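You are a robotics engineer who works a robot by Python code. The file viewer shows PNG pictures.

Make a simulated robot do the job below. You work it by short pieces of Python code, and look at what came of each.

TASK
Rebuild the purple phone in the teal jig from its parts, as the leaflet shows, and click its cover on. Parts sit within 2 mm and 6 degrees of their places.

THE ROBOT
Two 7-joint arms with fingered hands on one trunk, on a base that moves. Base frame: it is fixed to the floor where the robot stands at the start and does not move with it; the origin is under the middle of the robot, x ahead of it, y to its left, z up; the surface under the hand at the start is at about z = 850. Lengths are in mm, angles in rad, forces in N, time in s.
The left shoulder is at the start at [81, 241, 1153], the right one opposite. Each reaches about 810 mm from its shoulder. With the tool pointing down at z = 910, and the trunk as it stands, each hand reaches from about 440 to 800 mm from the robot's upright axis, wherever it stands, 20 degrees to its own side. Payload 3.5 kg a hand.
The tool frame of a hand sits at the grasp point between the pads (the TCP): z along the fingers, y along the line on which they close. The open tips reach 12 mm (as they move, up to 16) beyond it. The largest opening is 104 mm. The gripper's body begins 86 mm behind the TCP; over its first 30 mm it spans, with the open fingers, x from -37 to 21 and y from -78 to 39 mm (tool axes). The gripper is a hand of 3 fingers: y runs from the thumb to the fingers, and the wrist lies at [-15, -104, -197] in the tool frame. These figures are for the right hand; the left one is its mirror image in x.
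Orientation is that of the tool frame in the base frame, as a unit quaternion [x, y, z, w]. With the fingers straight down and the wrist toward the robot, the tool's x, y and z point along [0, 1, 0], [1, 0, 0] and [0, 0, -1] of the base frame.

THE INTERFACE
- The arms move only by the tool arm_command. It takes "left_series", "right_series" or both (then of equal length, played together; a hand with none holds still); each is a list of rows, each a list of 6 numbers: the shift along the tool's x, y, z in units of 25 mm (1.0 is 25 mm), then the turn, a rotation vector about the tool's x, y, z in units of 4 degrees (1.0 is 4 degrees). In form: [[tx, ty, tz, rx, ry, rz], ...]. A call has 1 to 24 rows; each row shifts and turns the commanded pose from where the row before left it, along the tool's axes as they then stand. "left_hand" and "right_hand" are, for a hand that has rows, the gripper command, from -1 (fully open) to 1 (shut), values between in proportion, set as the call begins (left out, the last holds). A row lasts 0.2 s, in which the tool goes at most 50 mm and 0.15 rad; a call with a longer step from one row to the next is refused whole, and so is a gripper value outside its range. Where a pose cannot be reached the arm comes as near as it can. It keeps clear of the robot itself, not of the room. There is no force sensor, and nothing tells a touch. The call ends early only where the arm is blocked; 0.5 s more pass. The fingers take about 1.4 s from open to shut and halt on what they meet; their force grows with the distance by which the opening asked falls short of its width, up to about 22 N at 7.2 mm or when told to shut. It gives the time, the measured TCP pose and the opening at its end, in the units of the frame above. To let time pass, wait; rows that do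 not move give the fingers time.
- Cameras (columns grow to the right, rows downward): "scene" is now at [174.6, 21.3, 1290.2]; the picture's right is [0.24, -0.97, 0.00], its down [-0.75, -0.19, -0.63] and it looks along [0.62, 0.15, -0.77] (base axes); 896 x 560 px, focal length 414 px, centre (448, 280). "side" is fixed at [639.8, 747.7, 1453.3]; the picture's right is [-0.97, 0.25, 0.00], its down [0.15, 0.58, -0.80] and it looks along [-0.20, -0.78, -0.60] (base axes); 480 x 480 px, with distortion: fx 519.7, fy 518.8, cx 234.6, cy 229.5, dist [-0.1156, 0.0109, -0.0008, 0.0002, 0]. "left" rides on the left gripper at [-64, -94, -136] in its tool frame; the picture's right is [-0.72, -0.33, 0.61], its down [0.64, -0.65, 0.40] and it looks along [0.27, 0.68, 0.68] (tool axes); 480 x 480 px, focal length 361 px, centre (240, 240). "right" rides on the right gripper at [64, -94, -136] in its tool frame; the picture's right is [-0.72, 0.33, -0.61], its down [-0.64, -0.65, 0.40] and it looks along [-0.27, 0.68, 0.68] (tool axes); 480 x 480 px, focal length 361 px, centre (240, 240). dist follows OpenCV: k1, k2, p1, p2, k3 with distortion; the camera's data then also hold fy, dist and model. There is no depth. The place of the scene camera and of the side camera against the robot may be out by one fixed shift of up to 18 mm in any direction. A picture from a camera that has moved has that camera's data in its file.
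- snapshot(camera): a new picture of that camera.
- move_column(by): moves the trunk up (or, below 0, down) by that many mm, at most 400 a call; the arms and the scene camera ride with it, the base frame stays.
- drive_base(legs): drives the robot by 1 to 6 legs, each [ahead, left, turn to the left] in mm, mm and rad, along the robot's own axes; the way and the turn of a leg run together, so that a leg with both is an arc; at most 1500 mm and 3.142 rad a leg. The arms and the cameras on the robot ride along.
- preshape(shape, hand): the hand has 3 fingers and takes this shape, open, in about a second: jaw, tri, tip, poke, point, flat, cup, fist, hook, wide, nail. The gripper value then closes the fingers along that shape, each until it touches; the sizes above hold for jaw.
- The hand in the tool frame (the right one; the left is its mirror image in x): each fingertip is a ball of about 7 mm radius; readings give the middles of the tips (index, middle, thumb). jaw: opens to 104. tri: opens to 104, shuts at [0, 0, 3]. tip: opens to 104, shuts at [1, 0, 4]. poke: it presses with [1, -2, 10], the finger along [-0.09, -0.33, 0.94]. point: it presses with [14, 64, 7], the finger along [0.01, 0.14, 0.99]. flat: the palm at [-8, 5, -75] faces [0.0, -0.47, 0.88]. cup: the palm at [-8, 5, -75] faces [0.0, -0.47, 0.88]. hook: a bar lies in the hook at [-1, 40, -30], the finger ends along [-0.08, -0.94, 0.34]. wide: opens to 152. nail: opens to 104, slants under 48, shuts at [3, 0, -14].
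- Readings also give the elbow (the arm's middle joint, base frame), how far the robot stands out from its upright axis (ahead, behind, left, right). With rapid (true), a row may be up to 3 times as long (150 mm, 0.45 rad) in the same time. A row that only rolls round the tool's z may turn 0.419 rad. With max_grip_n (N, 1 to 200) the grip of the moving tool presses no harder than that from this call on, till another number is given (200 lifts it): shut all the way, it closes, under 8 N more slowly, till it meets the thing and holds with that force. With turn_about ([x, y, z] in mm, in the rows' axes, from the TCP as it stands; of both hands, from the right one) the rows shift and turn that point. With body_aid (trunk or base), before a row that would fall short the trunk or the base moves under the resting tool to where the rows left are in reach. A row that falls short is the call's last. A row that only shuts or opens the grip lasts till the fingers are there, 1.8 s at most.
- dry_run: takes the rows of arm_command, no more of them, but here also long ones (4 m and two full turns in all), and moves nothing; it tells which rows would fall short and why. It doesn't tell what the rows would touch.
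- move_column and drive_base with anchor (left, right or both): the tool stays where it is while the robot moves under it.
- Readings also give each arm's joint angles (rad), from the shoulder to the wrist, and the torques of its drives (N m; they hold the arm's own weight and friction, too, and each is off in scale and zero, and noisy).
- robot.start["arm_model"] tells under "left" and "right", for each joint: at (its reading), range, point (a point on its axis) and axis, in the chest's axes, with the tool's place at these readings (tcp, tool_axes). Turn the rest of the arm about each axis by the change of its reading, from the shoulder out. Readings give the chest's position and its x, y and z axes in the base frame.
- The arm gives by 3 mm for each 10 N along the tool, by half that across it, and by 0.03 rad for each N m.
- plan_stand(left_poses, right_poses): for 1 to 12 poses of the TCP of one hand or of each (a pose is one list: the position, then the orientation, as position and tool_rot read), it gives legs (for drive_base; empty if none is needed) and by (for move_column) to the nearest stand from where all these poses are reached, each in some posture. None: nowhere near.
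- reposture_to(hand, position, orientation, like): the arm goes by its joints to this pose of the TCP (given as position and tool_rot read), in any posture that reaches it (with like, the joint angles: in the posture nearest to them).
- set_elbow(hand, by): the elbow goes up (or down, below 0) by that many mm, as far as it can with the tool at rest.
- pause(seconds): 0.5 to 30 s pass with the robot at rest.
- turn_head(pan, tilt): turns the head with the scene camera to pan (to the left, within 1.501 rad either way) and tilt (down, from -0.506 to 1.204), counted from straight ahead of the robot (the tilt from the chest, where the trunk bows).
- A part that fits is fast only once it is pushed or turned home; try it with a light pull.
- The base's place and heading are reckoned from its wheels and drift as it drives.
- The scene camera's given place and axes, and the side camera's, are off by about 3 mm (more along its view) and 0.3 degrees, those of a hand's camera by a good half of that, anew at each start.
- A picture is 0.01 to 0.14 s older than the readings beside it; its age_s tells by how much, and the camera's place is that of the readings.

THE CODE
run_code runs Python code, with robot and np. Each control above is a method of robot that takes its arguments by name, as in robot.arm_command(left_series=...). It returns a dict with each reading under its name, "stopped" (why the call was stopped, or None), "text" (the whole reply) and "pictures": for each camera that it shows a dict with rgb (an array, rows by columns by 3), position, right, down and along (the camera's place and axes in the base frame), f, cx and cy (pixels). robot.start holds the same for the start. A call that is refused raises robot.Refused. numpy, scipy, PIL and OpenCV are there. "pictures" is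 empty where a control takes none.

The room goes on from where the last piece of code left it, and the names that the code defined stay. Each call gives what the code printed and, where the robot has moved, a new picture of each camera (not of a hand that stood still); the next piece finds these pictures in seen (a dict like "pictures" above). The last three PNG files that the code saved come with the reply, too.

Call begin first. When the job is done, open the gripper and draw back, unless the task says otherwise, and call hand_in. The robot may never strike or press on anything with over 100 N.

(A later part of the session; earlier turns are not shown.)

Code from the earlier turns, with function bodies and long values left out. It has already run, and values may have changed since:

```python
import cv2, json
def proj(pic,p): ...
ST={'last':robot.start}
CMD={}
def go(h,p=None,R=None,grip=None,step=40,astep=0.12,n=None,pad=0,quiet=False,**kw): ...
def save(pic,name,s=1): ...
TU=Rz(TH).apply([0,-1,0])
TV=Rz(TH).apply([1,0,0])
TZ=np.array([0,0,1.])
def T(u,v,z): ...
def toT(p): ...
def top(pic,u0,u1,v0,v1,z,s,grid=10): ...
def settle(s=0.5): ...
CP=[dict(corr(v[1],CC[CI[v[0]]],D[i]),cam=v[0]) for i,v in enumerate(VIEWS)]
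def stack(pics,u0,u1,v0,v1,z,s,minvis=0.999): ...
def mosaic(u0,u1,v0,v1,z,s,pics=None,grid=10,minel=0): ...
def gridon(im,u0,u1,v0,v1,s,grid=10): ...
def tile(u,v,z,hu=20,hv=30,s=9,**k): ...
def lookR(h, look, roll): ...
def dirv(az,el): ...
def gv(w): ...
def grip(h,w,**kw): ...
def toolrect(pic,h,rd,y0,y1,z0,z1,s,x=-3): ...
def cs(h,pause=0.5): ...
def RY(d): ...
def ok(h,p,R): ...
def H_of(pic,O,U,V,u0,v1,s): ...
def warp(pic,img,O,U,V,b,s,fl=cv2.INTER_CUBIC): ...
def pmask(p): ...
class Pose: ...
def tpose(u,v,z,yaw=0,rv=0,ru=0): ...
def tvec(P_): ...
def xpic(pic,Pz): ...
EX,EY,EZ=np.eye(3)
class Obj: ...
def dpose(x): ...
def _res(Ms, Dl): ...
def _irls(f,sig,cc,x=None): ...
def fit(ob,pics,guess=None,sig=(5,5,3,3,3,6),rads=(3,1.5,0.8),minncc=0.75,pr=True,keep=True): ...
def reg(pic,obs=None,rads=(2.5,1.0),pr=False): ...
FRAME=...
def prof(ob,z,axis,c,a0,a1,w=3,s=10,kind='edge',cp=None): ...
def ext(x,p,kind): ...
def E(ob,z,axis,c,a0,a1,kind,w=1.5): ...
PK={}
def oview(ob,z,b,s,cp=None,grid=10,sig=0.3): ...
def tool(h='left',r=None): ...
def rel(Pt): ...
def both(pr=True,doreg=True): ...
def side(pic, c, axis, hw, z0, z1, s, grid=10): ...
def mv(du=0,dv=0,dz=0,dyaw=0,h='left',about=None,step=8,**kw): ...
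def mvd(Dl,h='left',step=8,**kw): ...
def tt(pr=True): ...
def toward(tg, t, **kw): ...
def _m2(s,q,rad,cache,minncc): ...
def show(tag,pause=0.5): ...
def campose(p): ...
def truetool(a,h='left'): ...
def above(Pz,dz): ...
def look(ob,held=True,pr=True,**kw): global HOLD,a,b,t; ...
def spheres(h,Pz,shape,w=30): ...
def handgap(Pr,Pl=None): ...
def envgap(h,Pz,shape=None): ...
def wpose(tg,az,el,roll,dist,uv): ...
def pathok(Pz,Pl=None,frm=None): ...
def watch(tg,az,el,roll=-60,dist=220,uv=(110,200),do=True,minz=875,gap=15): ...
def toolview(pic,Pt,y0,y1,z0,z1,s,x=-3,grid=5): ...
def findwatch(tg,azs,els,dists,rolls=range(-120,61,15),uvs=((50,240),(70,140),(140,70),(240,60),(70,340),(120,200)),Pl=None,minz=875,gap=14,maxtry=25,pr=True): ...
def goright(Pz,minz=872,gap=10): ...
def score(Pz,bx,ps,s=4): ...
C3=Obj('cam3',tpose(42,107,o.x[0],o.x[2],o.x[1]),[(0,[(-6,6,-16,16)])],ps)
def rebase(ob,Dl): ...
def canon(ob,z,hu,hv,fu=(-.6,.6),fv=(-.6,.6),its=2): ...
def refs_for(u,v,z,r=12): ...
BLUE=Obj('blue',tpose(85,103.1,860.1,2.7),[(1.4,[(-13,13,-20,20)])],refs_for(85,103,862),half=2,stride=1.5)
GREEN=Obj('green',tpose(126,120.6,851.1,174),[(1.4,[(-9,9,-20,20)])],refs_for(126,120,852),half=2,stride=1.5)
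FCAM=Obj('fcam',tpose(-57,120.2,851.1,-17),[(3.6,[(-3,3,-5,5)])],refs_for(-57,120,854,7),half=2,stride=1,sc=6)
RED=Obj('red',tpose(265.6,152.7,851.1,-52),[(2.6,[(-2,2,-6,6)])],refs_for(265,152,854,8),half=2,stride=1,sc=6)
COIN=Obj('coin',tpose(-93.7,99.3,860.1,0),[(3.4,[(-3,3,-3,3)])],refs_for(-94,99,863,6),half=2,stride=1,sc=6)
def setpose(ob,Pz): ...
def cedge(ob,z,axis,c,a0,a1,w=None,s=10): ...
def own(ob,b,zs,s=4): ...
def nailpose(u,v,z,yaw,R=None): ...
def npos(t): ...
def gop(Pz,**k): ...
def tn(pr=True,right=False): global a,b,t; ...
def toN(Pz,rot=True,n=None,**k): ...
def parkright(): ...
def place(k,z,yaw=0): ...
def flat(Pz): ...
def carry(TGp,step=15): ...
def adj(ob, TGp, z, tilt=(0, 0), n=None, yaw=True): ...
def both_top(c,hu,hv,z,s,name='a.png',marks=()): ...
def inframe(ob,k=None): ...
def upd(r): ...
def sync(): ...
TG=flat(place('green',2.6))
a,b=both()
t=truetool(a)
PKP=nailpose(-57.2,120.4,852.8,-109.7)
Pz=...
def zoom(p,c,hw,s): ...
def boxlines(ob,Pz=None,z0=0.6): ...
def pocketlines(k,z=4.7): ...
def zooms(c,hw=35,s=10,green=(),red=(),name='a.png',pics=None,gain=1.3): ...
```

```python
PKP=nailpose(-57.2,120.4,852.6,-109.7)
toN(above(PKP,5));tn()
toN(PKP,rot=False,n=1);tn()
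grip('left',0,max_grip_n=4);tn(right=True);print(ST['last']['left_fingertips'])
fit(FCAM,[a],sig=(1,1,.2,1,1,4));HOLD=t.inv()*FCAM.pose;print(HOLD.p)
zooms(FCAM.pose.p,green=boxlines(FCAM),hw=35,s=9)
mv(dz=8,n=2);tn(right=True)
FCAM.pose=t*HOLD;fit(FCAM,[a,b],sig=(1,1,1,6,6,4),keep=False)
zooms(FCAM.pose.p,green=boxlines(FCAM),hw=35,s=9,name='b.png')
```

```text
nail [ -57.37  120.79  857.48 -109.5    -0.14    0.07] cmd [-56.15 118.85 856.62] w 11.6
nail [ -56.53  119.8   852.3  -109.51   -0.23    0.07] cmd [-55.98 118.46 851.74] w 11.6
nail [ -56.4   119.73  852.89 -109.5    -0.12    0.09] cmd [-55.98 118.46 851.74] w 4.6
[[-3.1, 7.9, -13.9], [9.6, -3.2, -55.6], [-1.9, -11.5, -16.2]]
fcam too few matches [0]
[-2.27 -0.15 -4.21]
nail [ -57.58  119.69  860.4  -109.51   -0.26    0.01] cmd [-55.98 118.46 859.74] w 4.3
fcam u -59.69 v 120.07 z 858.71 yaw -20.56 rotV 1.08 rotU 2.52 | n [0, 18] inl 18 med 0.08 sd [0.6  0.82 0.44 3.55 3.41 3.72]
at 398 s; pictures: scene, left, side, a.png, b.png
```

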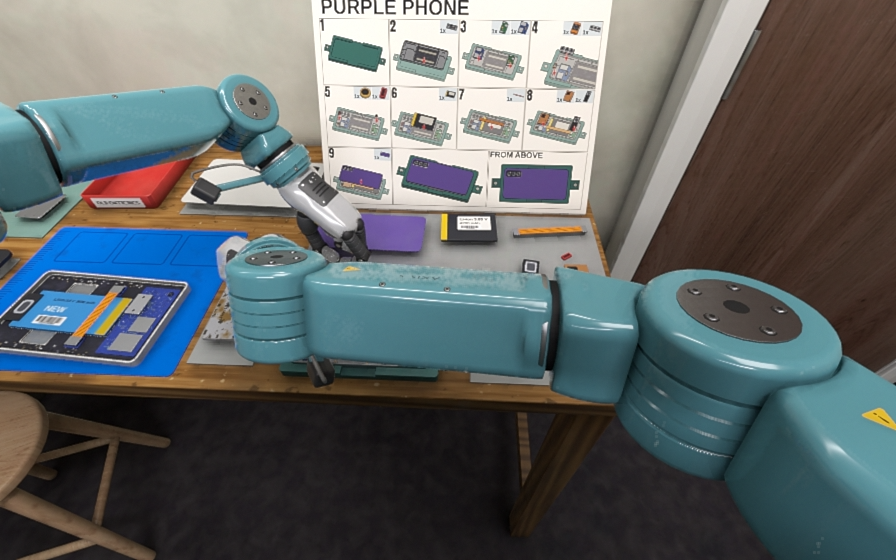

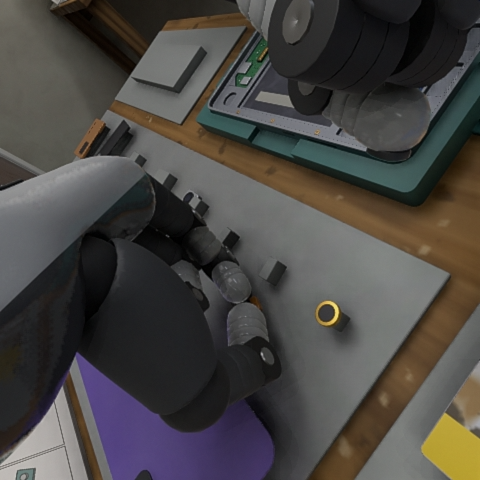

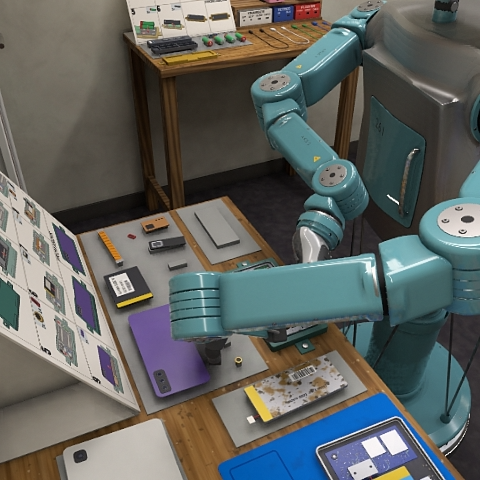

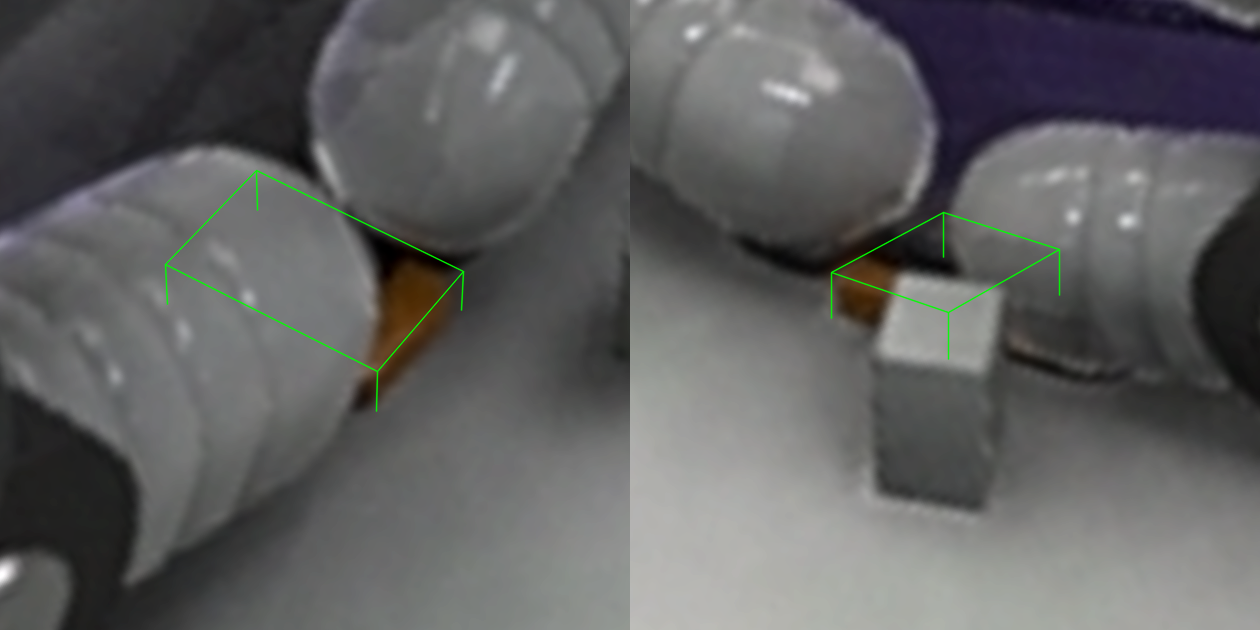

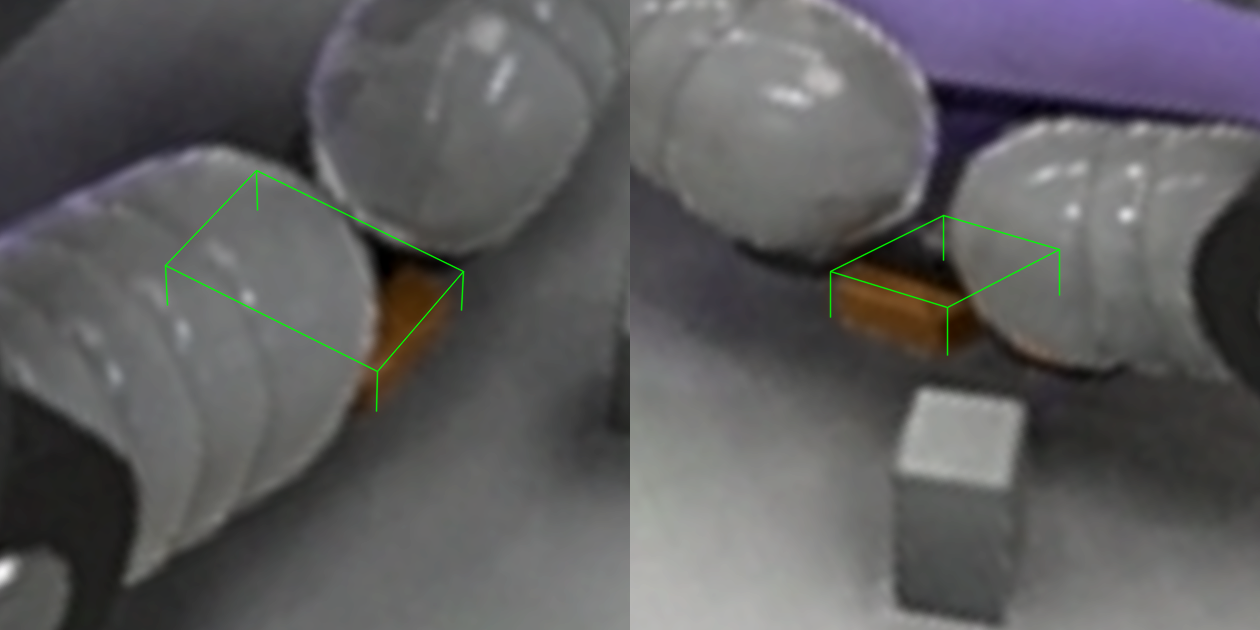

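```python
src2=r'''
def rrect(su,sv,r,z):
    P_=[]
    for (i,j),a0 in zip(((1,1),(-1,1),(-1,-1),(1,-1)),(0,90,180,270)):
        for an in np.radians(a0+np.linspace(0,90,5)): P_.append([i*(su/2-r)+r*np.cos(an),j*(sv/2-r)+r*np.sin(an),z])
    return np.array(P_)
def chroma(im,col):
    im=im.astype(np.float32);c=np.array(col,float);d=c-c.mean();d/=np.linalg.norm(d)
    return (im-im.mean(2,keepdims=True))@d
def fingers(Pt,rd):
    ti,_,tb=np.array(rd['left_fingertips']);S_=[]
    for k in np.linspace(0,24,7):
        S_.append([-2.7,ti[1]+0.5+k*0.98,-13.6-k*0.17,7.3]);S_.append([-2.5,tb[1]+0.8-k*0.98,-15.3-k*0.17,8.9])
    S_=np.array(S_);return Pt(S_[:,:3]),S_[:,3]
def sfit(ob,pics,guess,Pt=None,sig=(1,1,1,5,5,3),grow=0.6,name='s.png',hw=24,s=5,pr=True):
    su,sv,sz=ob.size;sh=ob.sil;body=np.vstack([rrect(su,sv,sh['r'],0.6),rrect(su,sv,sh['r'],sz-0.1)]);hole=rrect(*sh['hole'],sz)
    D_=[]
    for p in pics:
        im,M=zoom(p,guess([0,0,2]),hw,s);ch=chroma(im,sh['col']);lum=im.astype(np.float32).mean(2)
        pr_=lambda X,p=p,M=M:np.atleast_2d(proj(p,X))@M[:,:2].T+M[:,2]
        valid=np.ones(ch.shape,np.uint8)
        if Pt is not None:
            for c,r in zip(*fingers(Pt,a['rd'])):
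                L=np.linalg.norm(c-p['position']);d=(c-p['position'])/L;e1=np.cross(d,EZ);e1/=np.linalg.norm(e1);e2=np.cross(d,e1);an=np.linspace(0,6.283,24)[:,None]
                cv2.fillConvexPoly(valid,np.round(pr_(c+(r+grow)*(np.cos(an)*e1+np.sin(an)*e2))).astype(np.int32),0)
        sat=ch/(lum+8);bg=np.median(sat);top_=np.percentile(sat[valid>0],99.6)
        D_.append((im,((sat-bg)/(top_-bg)*1.15).clip(0,1),valid,pr_))
    def rend(Pz,d):
        m=np.zeros(d[1].shape,np.uint8)
        cv2.fillConvexPoly(m,cv2.convexHull(np.round(d[3](Pz(body))*16).astype(np.int32)),255,cv2.LINE_AA,4)
        cv2.fillConvexPoly(m,np.round(d[3](Pz(hole))*16).astype(np.int32),0,cv2.LINE_AA,4)
        return cv2.GaussianBlur(m.astype(np.float32)/255,(0,0),0.9*s)
    def f(x): return np.r_[np.concatenate([((rend(guess*dpose(x),d)-d[1])*d[2])[::3,::3].ravel() for d in D_])*1.0,x/np.array(sig)]
    x=np.zeros(6);st=np.array([.15,.15,.15,1.5,1.5,1.5])
    for it in range(14):
        r=f(x);J=np.stack([(f(x+e*st)-f(x-e*st))/(2*(e@st)) for e in np.eye(6)],1);x=x-0.9*np.linalg.solve(J.T@J,J.T@r)
    out=guess*dpose(x);ims=[]
    for d in D_:
        im=cv2.resize((d[0]*1.6).clip(0,255).astype(np.uint8),None,fx=2.6,fy=2.6,interpolation=cv2.INTER_CUBIC);tr=lambda X:np.round((d[3](X)+.5)*2.6-.5).astype(np.int32)
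        cv2.polylines(im,[cv2.convexHull(tr(out(body))),tr(out(hole))],True,(0,255,0),1,cv2.LINE_AA)
        cs_,_=cv2.findContours(cv2.resize(d[2],None,fx=2.6,fy=2.6,interpolation=cv2.INTER_NEAREST),cv2.RETR_LIST,cv2.CHAIN_APPROX_NONE);cv2.drawContours(im,cs_,-1,(0,120,255),1)
        if ob.name in PK:
            for l in pocketlines(ob.name): cv2.line(im,*[tuple(q) for q in tr(l).clip(-5000,5000)],(255,0,0),1,cv2.LINE_AA)
        ims.append(im)
    save(np.hstack(ims),name)
    if pr:print('sil',ob.name,out,'sd',np.sqrt(np.diag(np.linalg.inv(J.T@J))))
    ob.pose=out;return out
'''
open('vis2.py','w').write(src2);exec(src2)
FCAM.size=(7.8,12.8,3.6);FCAM.sil=dict(r=1.2,hole=(7.0,7.0,0.5),col=(200,115,35))
RED.size=(7.9,15.9,3.7);RED.sil=dict(r=1.5,hole=(3.6,11.8,0.5),col=(170,45,45))
COIN.size=(9.9,9.9,3.6);COIN.sil=dict(r=4.94,hole=(6.9,6.9,3.44),col=(215,175,70))
ps=stack(CP,-64,-50,112,128,854,1)
g0=tpose(-57.19,120.36,851.1,-19.7)
sfit(FCAM,[ps[0],ps[5]],g0,name='a.png')
sfit(FCAM,[a,b],t*HOLD,t,name='b.png');print((t.inv()*FCAM.pose).p,HOLD.p)
```

```text
sil fcam u -56.67 v 120.35 z 851.69 yaw -17.89 rotV -7.50 rotU -2.03 sd [0.49 0.2  0.48 2.24 2.39 2.26]
sil fcam u -58.62 v 120.96 z 858.81 yaw -20.64 rotV 0.06 rotU 1.91 sd [0.24 0.17 0.26 3.04 2.71 2.31]
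[-1.75 -0.6  -4.41] [-2.27 -0.15 -4.21]
at 398 s; pictures: a.png, b.png
```

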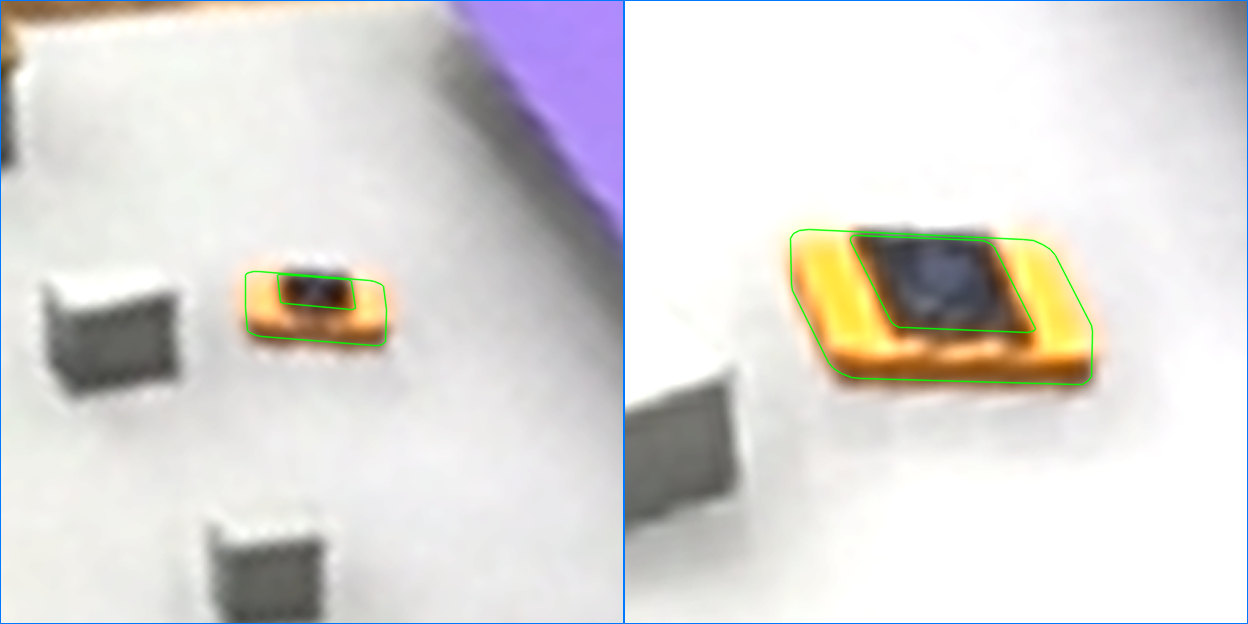

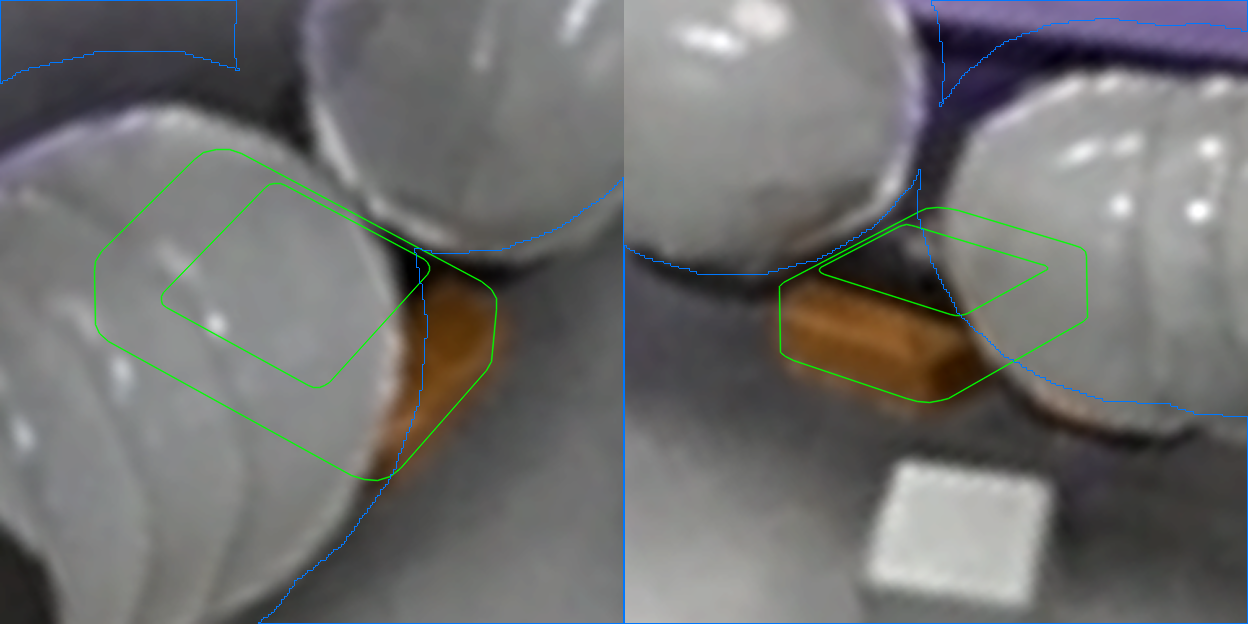

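```python
HOLD=Pose([-2.0,-0.6,-4.35],HOLD.R)
parkright()
tn();sync();mv(dz=22,step=6)
TG=flat(place('fcam',2.4));g=tvec(TG);print(TG)
tn();carry(above(TG,26),step=10);tn();carry(above(TG,12),step=6)
PL=above(TG,4)*HOLD.inv()
Pz=findwatch(TG.p,[20,30,40,50],[35,45,25],[170,200,230],uvs=((80,240),(90,150),(150,90),(120,200),(110,330),(70,340)),Pl=[PL,above(PL,25)],minz=885)
if Pz: goright(Pz)
tn(right=True);print(t*HOLD)
sfit(FCAM,[a,b],t*HOLD,t,sig=(.7,.7,.7,3,3,2),name='a.png',hw=36,s=3.5)
```

```text
nail [ -57.2   119.58  859.96 -109.5    -0.22    0.09] cmd [-55.98 118.46 859.74] w 4.0
u -74.39 v -29.33 z 858.19 yaw 0.02 rotV 0.00 rotU 0.00
nail [ -57.09  119.88  882.12 -109.49   -0.19    0.08] cmd [-57.2  119.59 881.97] w 4.0
nail [-74.02 -29.89 885.52 -90.32  -0.01  -0.09] cmd [-73.11 -30.21 885.69] w 4.0
view (20, 35, -45, 230, (90, 150)) [ 34.97 -66.57 895.01] gap 20
nail [-73.3  -29.99 871.66 -89.48  -0.1    0.17] cmd [-72.08 -30.24 872.01] w 4.0
u -74.70 v -29.40 z 870.01 yaw 0.34 rotV -0.08 rotU 0.03
sil fcam u -74.50 v -29.46 z 869.23 yaw 1.69 rotV -0.28 rotU 2.36 sd [0.22 0.21 0.24 2.18 2.51 1.82]
at 412 s; pictures: scene, right, left, side, a.png
```

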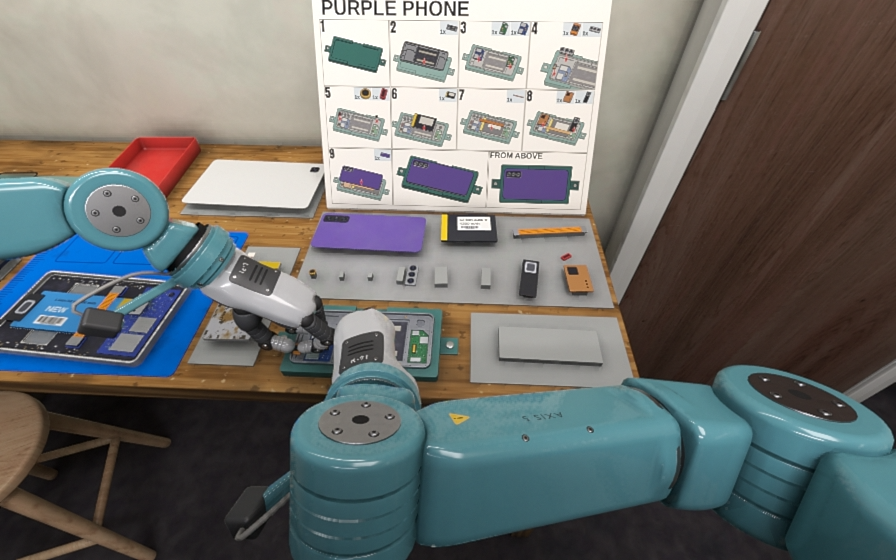

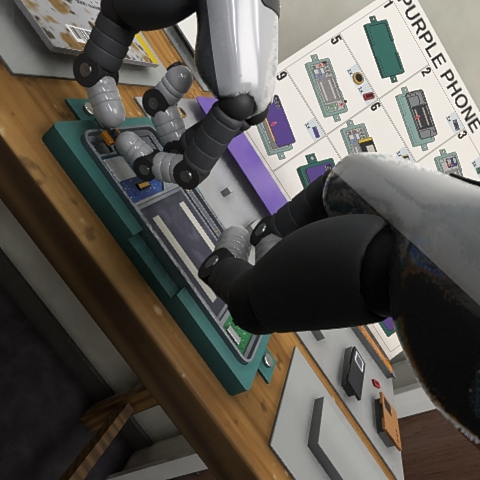

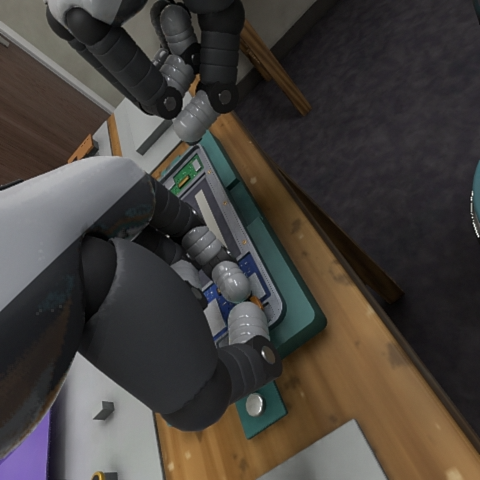

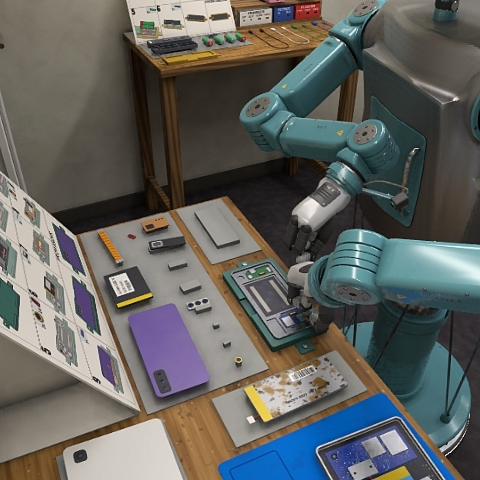

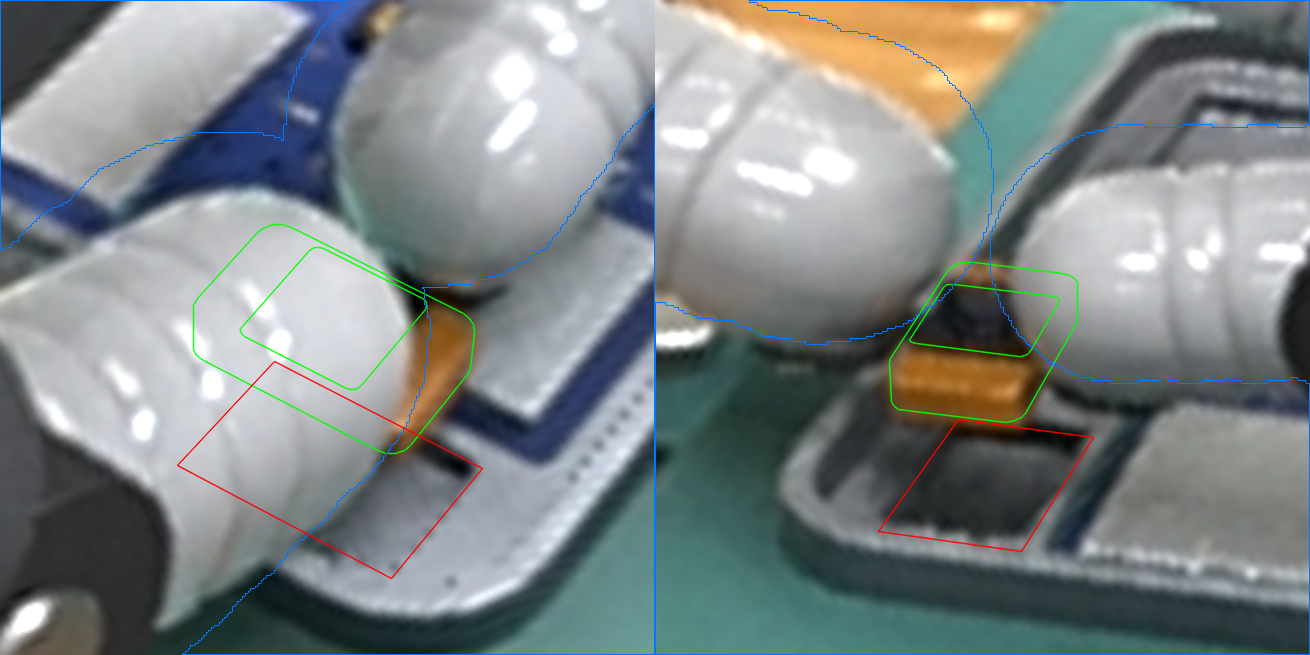

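```python
HOLD=t.inv()*Pose((FCAM.pose.p+(t*HOLD).p)/2,(t*HOLD).R)
mv(du=0.15,dv=0.1,dz=-6.3,n=2)
tn(right=True);print(t*HOLD)
sfit(FCAM,[a,b],t*HOLD,t,sig=(.7,.7,.7,3,3,2),name='a.png',hw=30,s=4)
```

```text
nail [-73.31 -30.12 865.43 -89.51  -0.09   0.16] cmd [-71.93 -30.14 865.71] w 4.0
u -74.60 v -29.57 z 863.38 yaw 0.31 rotV -0.07 rotU 0.03
sil fcam u -74.51 v -29.58 z 863.14 yaw 0.90 rotV -0.80 rotU 1.16 sd [0.21 0.19 0.22 2.07 2.45 1.8 ]
at 413 s; pictures: scene, left, side, a.png
```

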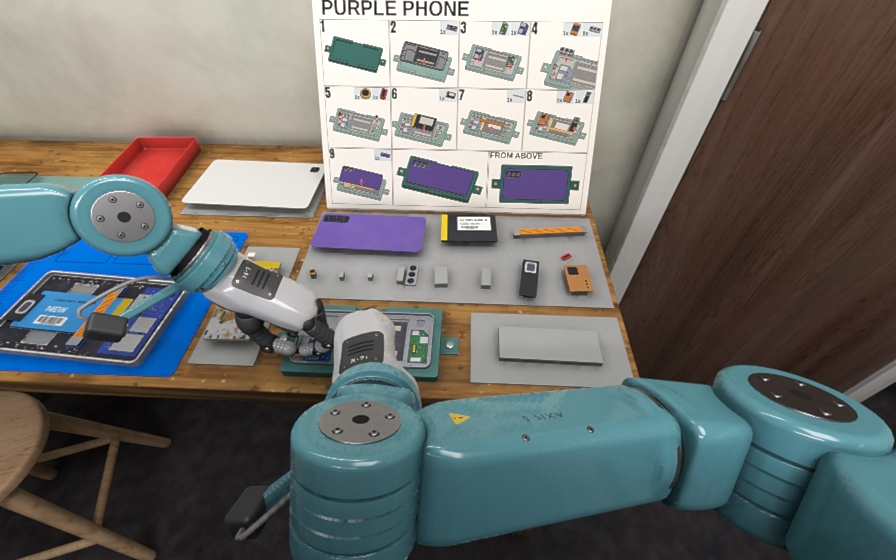

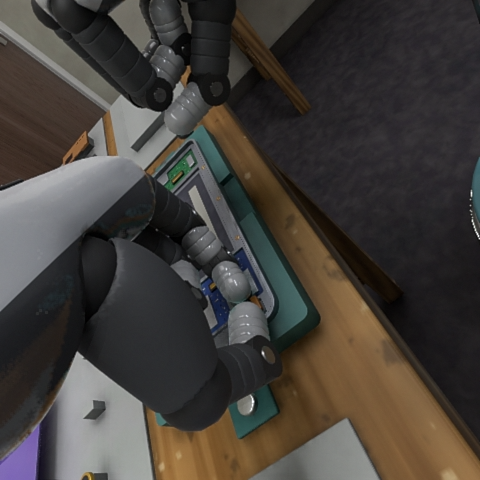

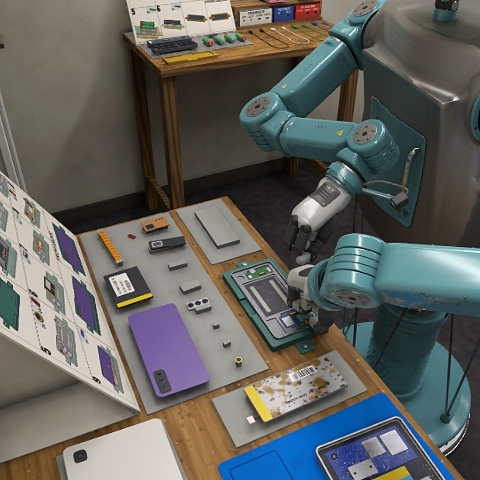

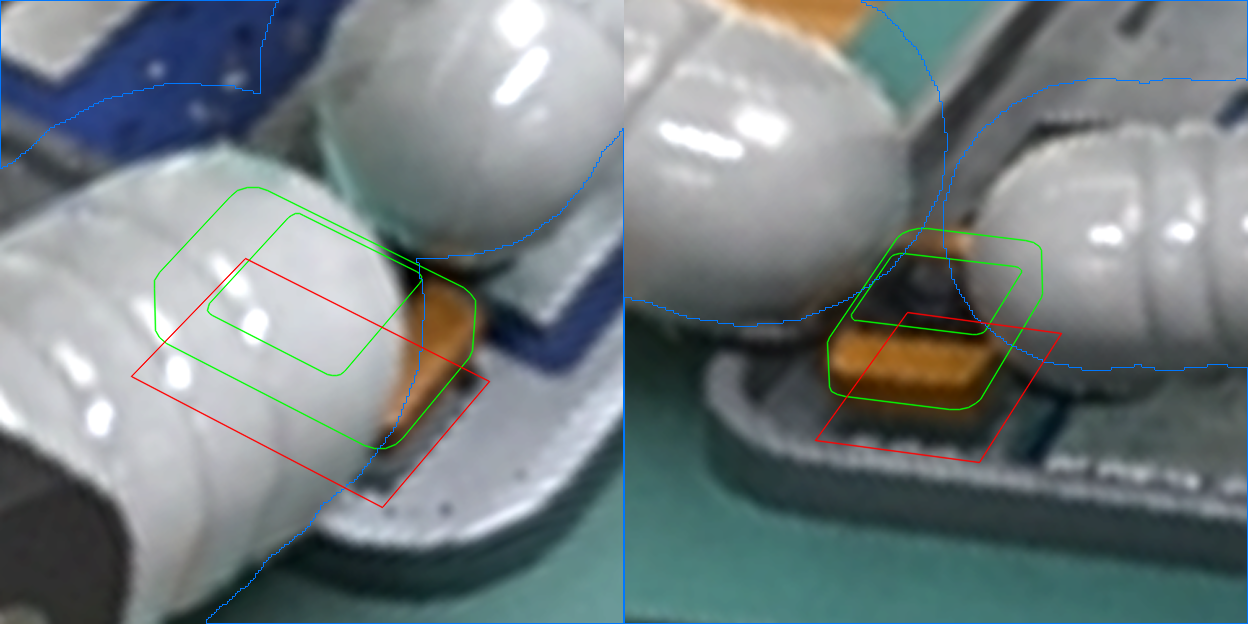

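```python
grip('left',11);settle()
mv(dz=14,step=7);mv(dv=22,dz=6,step=12)
tn(right=True)
fit(FRAME,[a,b],sig=(1,1,.2,.1,.1,.5))
fit(FCAM,[a,b],guess=TG,sig=(2,2,2,15,15,10));inframe(FCAM,'fcam')
zooms(TG.p,green=boxlines(FCAM),red=pocketlines('fcam'),hw=30,s=10,gain=1.1)
```

```text
nail [-71.94  -8.29 885.84 -89.48   0.11   0.29] cmd [-71.93  -8.14 885.71] w 11.8
frame u -1.52 v -5.30 z 855.89 yaw 0.05 rotV -0.05 rotU 0.04 | n [354, 210] inl 482 med 0.08 sd [0.04 0.03 0.03 0.06 0.04 0.06]
fcam u -74.48 v -29.58 z 858.44 yaw -1.99 rotV 1.50 rotU 3.81 | n [45, 40] inl 84 med 0.09 sd [0.22 0.11 0.09 1.1  2.87 2.61]
fcam in frame [-72.98 -24.21   2.64] ypr [-2.04  1.56  3.77] off [ 0.06 -0.2 ]
at 417 s; pictures: scene, left, side, a.png
```

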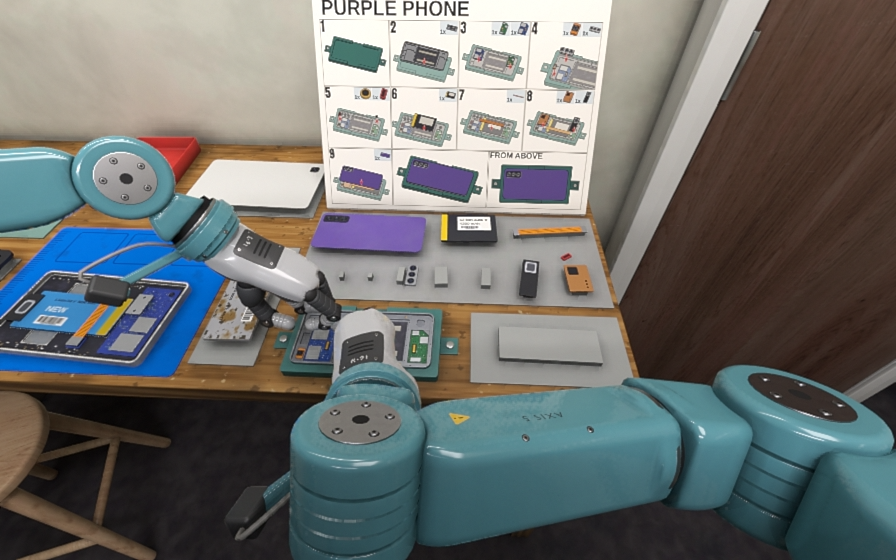

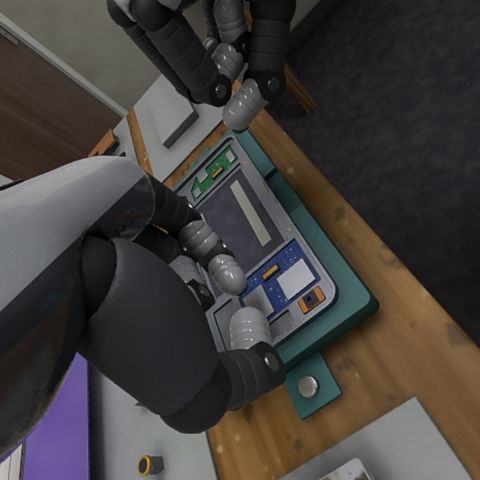

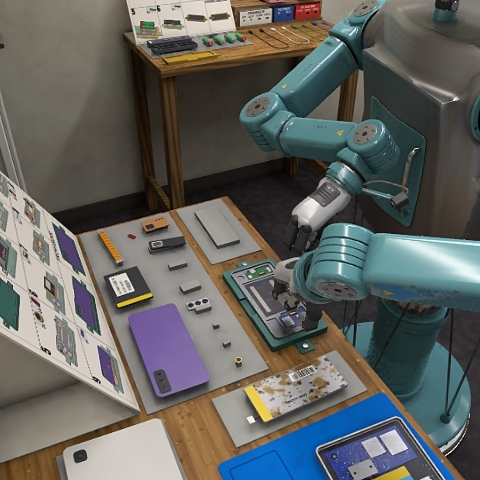

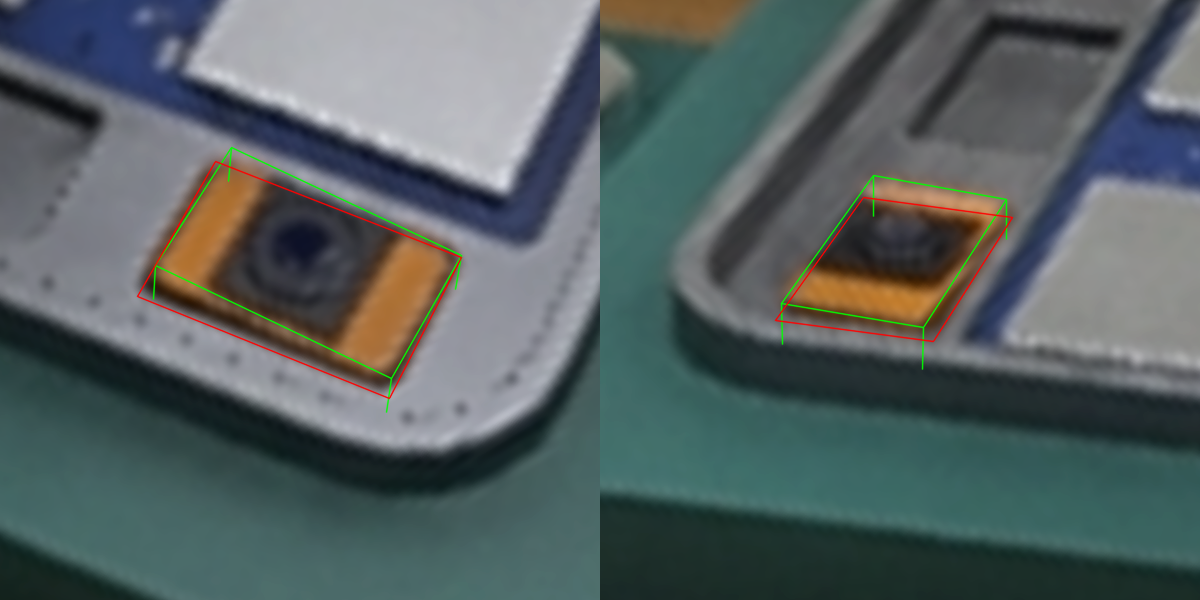

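```python
parkright();sync()
gop(nailpose(30,70,925,-20))
r=upd(robot.preshape(shape='poke',hand='left'));print(r['left_fingertips'])
PP=np.array([-1,-1.5,10.3])
def pokepose(u,v,z,yaw,R=None):
    R=RY(yaw) if R is None else R
    return Pose(T(u,v,z)-R.apply(PP),R)
def tp(pr=True,right=False):
    tn(False,right)
    if pr:print('poke',toT(t(PP)),rel(t)[3:],'cmd',toT(Pose(*CMD['left'])(PP)),ST['last']['left_fingertips'][0])
gop(pokepose(44,99,872,-20),step=15)
Pz=findwatch(T(44,99,858),[55,70,85],[25,35],[200,230],uvs=((80,240),(90,150),(150,90),(120,200),(110,330),(70,340)),minz=885)
if Pz: goright(Pz)
tp(right=True)
def cross(c,r=2): return [np.array([c-e*r,c+e*r]) for e in(TU,TV,TZ)]
zooms(t(PP),green=boxlines(C3),red=cross(t(PP)),hw=50,s=6,gain=1.1)
```

```text
[[-2.2, 4.9, 4.2], [9.3, -3.0, -40.9], [-9.5, 1.3, -39.5]]
view (55, 25, -60, 200, (90, 150)) [128.74 149.42 890.48] gap 20
poke [ 44.53  97.4  871.08] [-20.46   0.     0.43] cmd [ 44.  99. 872.] [-2.0, -1.4, 3.6]
at 427 s; pictures: scene, right, left, side, a.png
```

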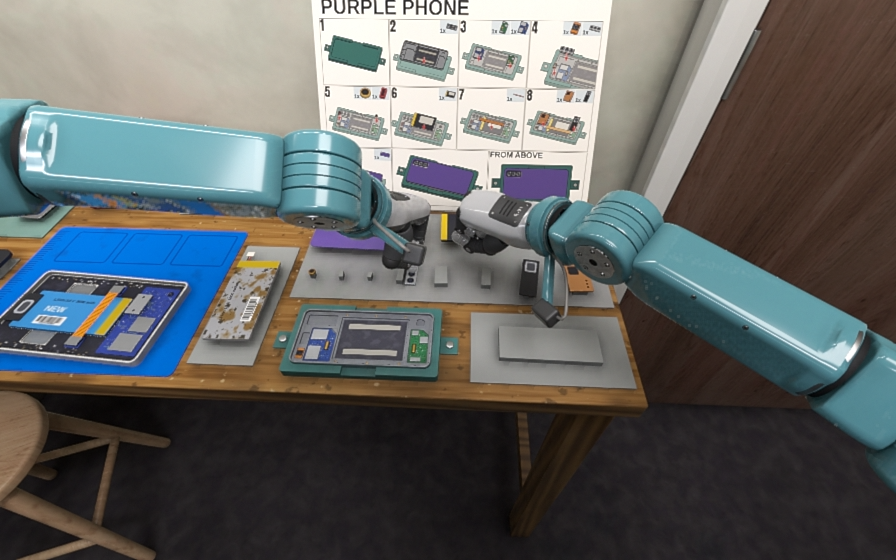

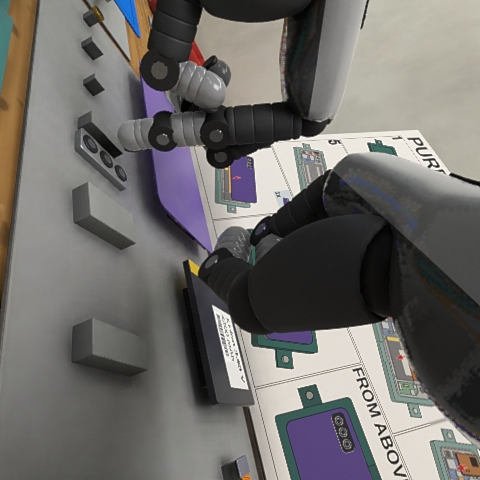

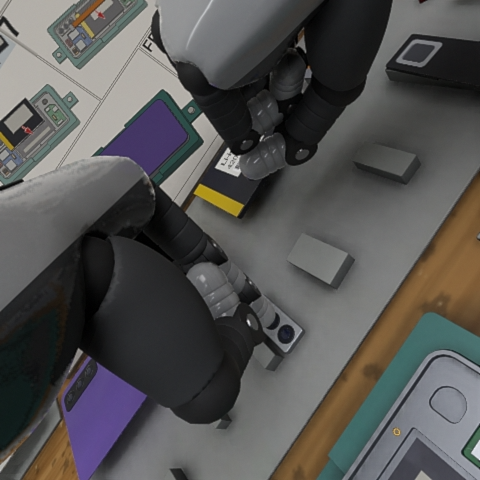

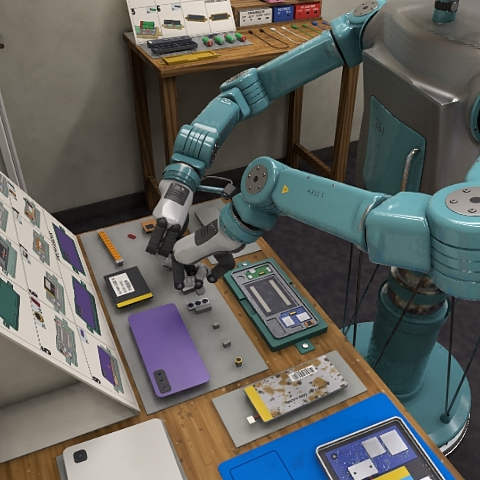

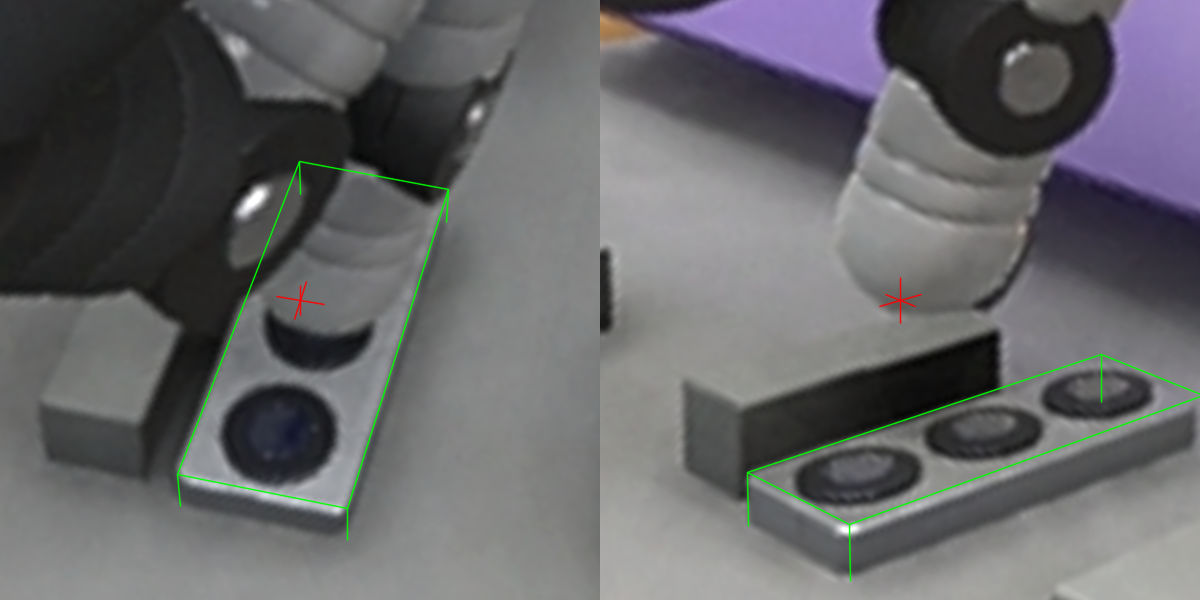

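```python
PP=np.array([-2,0.3,11.0])
def toP(u,v,z,n=None,step=8):
    d=T(u,v,z)-t(PP);return go('left',CMD['left'][0]+d,quiet=True,step=step,n=n)
toP(44.2,99.5,860);tp()
toP(44.2,99.5,854.8,n=2);tp()
mv(du=2,dv=-20,step=2.5);tp(right=True)
mv(dz=15);tp(right=True)
fit(C3,[a,b],guess=tpose(46,87,850.9,0),sig=(5,5,.5,1,1,10))
zooms(C3.pose.p,green=boxlines(C3),red=cross(t(PP)),hw=50,s=6,gain=1.1)
```

```text
poke [ 44.6   99.4  859.95] [-20.46   0.01   0.45] cmd [ 43.66 101.11 860.91] [-2.0, -1.4, 3.6]
poke [ 43.96  99.46 857.5 ] [-20.48  -0.07   0.61] cmd [ 43.26 101.21 855.76] [-1.4, 0.5, 3.4]
poke [ 45.88  80.58 857.56] [-20.28   0.16   0.32] cmd [ 45.26  81.21 855.76] [-1.8, -0.9, 2.7]
poke [ 45.54  79.91 869.44] [-20.31   0.21   0.25] cmd [ 45.26  81.21 870.76] [-2.1, 0.0, 2.1]
cam3 u 44.65 v 84.15 z 850.30 yaw -3.61 rotV 0.34 rotU 0.18 | n [25, 46] inl 50 med 0.14 sd [0.16 0.17 0.14 0.68 0.9  1.44]
at 433 s; pictures: scene, left, side, a.png
```

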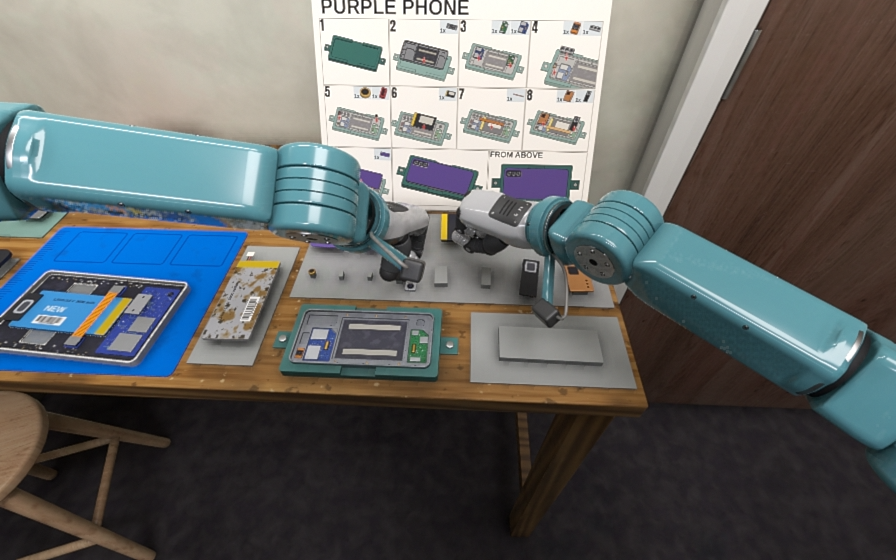

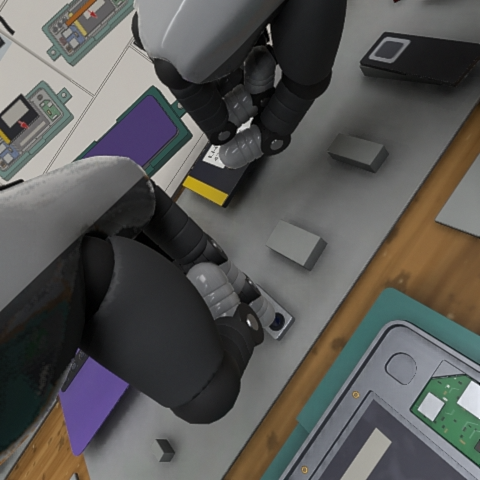

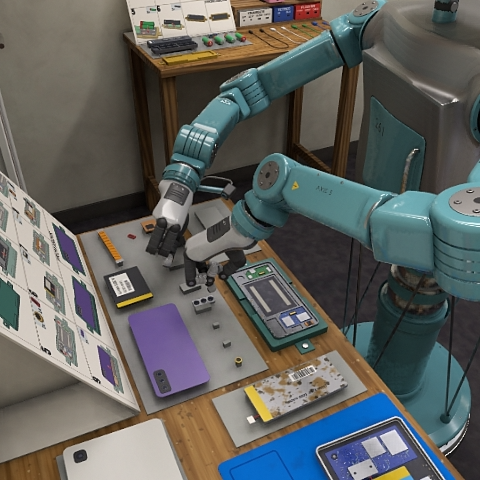

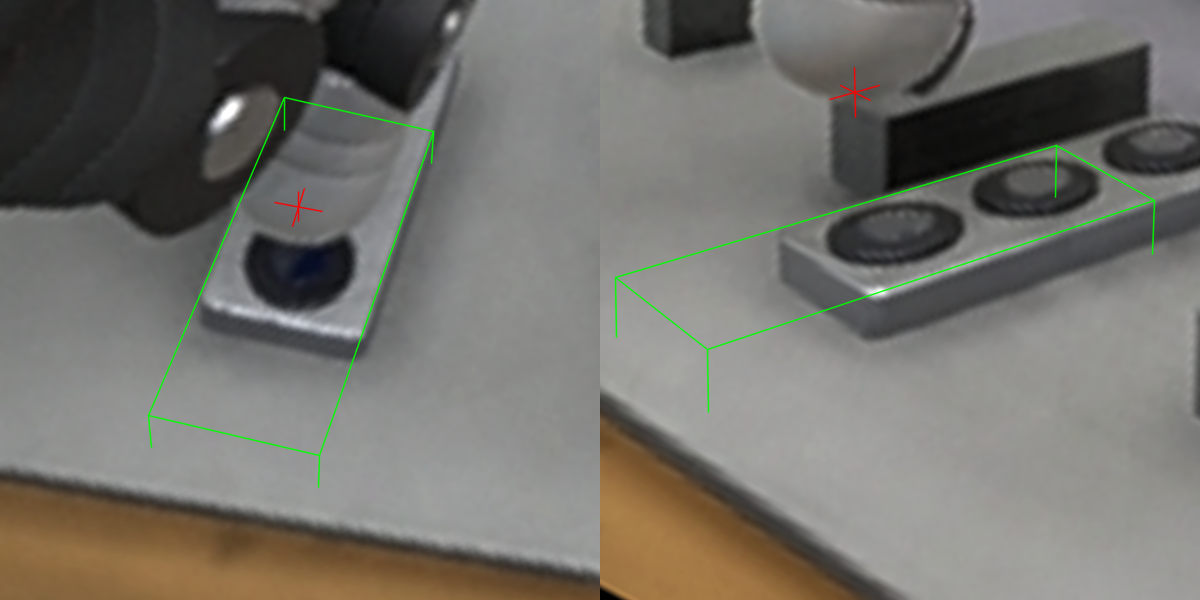

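```python
fit(C3,[a,b],guess=tpose(45.4,96.2,850.6,-3.6),sig=(2,2,.5,1,1,5))
e_=toT(C3.pose([0,17.9,0]));print(e_)
toP(e_[0],e_[1]+10,869);tp();toP(e_[0],e_[1]+10,853.0,step=5);tp()
mv(dv=-12,step=2.5);tp(right=True)
fit(C3,[a,b],guess=C3.pose*Pose([0,-8.5,0]),sig=(3,3,.5,1,1,8))
zooms(C3.pose.p,green=boxlines(C3),red=cross(t(PP)),hw=50,s=6,gain=1.1)
```

```text
cam3 u 45.77 v 95.89 z 850.61 yaw -4.58 rotV 0.57 rotU 0.79 | n [34, 70] inl 66 med 0.22 sd [0.21 0.17 0.13 0.39 0.86 0.68]
[ 47.2  113.73 850.85]
poke [ 47.89 123.95 869.69] [-20.32   0.2    0.22] cmd [ 46.92 125.02 870.32] [-2.1, 0.0, 2.1]
poke [ 47.74 123.9  852.61] [-20.32   0.18   0.23] cmd [ 46.23 124.8  853.63] [-2.1, 0.0, 2.1]
poke [ 47.36 111.44 852.89] [-20.29   0.19   0.2 ] cmd [ 46.23 112.8  853.63] [-2.1, 0.0, 2.1]
cam3 u 44.18 v 87.68 z 850.26 yaw -4.98 rotV 1.23 rotU 0.39 | n [94, 73] inl 126 med 0.16 sd [0.11 0.09 0.1  0.35 0.8  0.43]
at 439 s; pictures: scene, left, side, a.png
```

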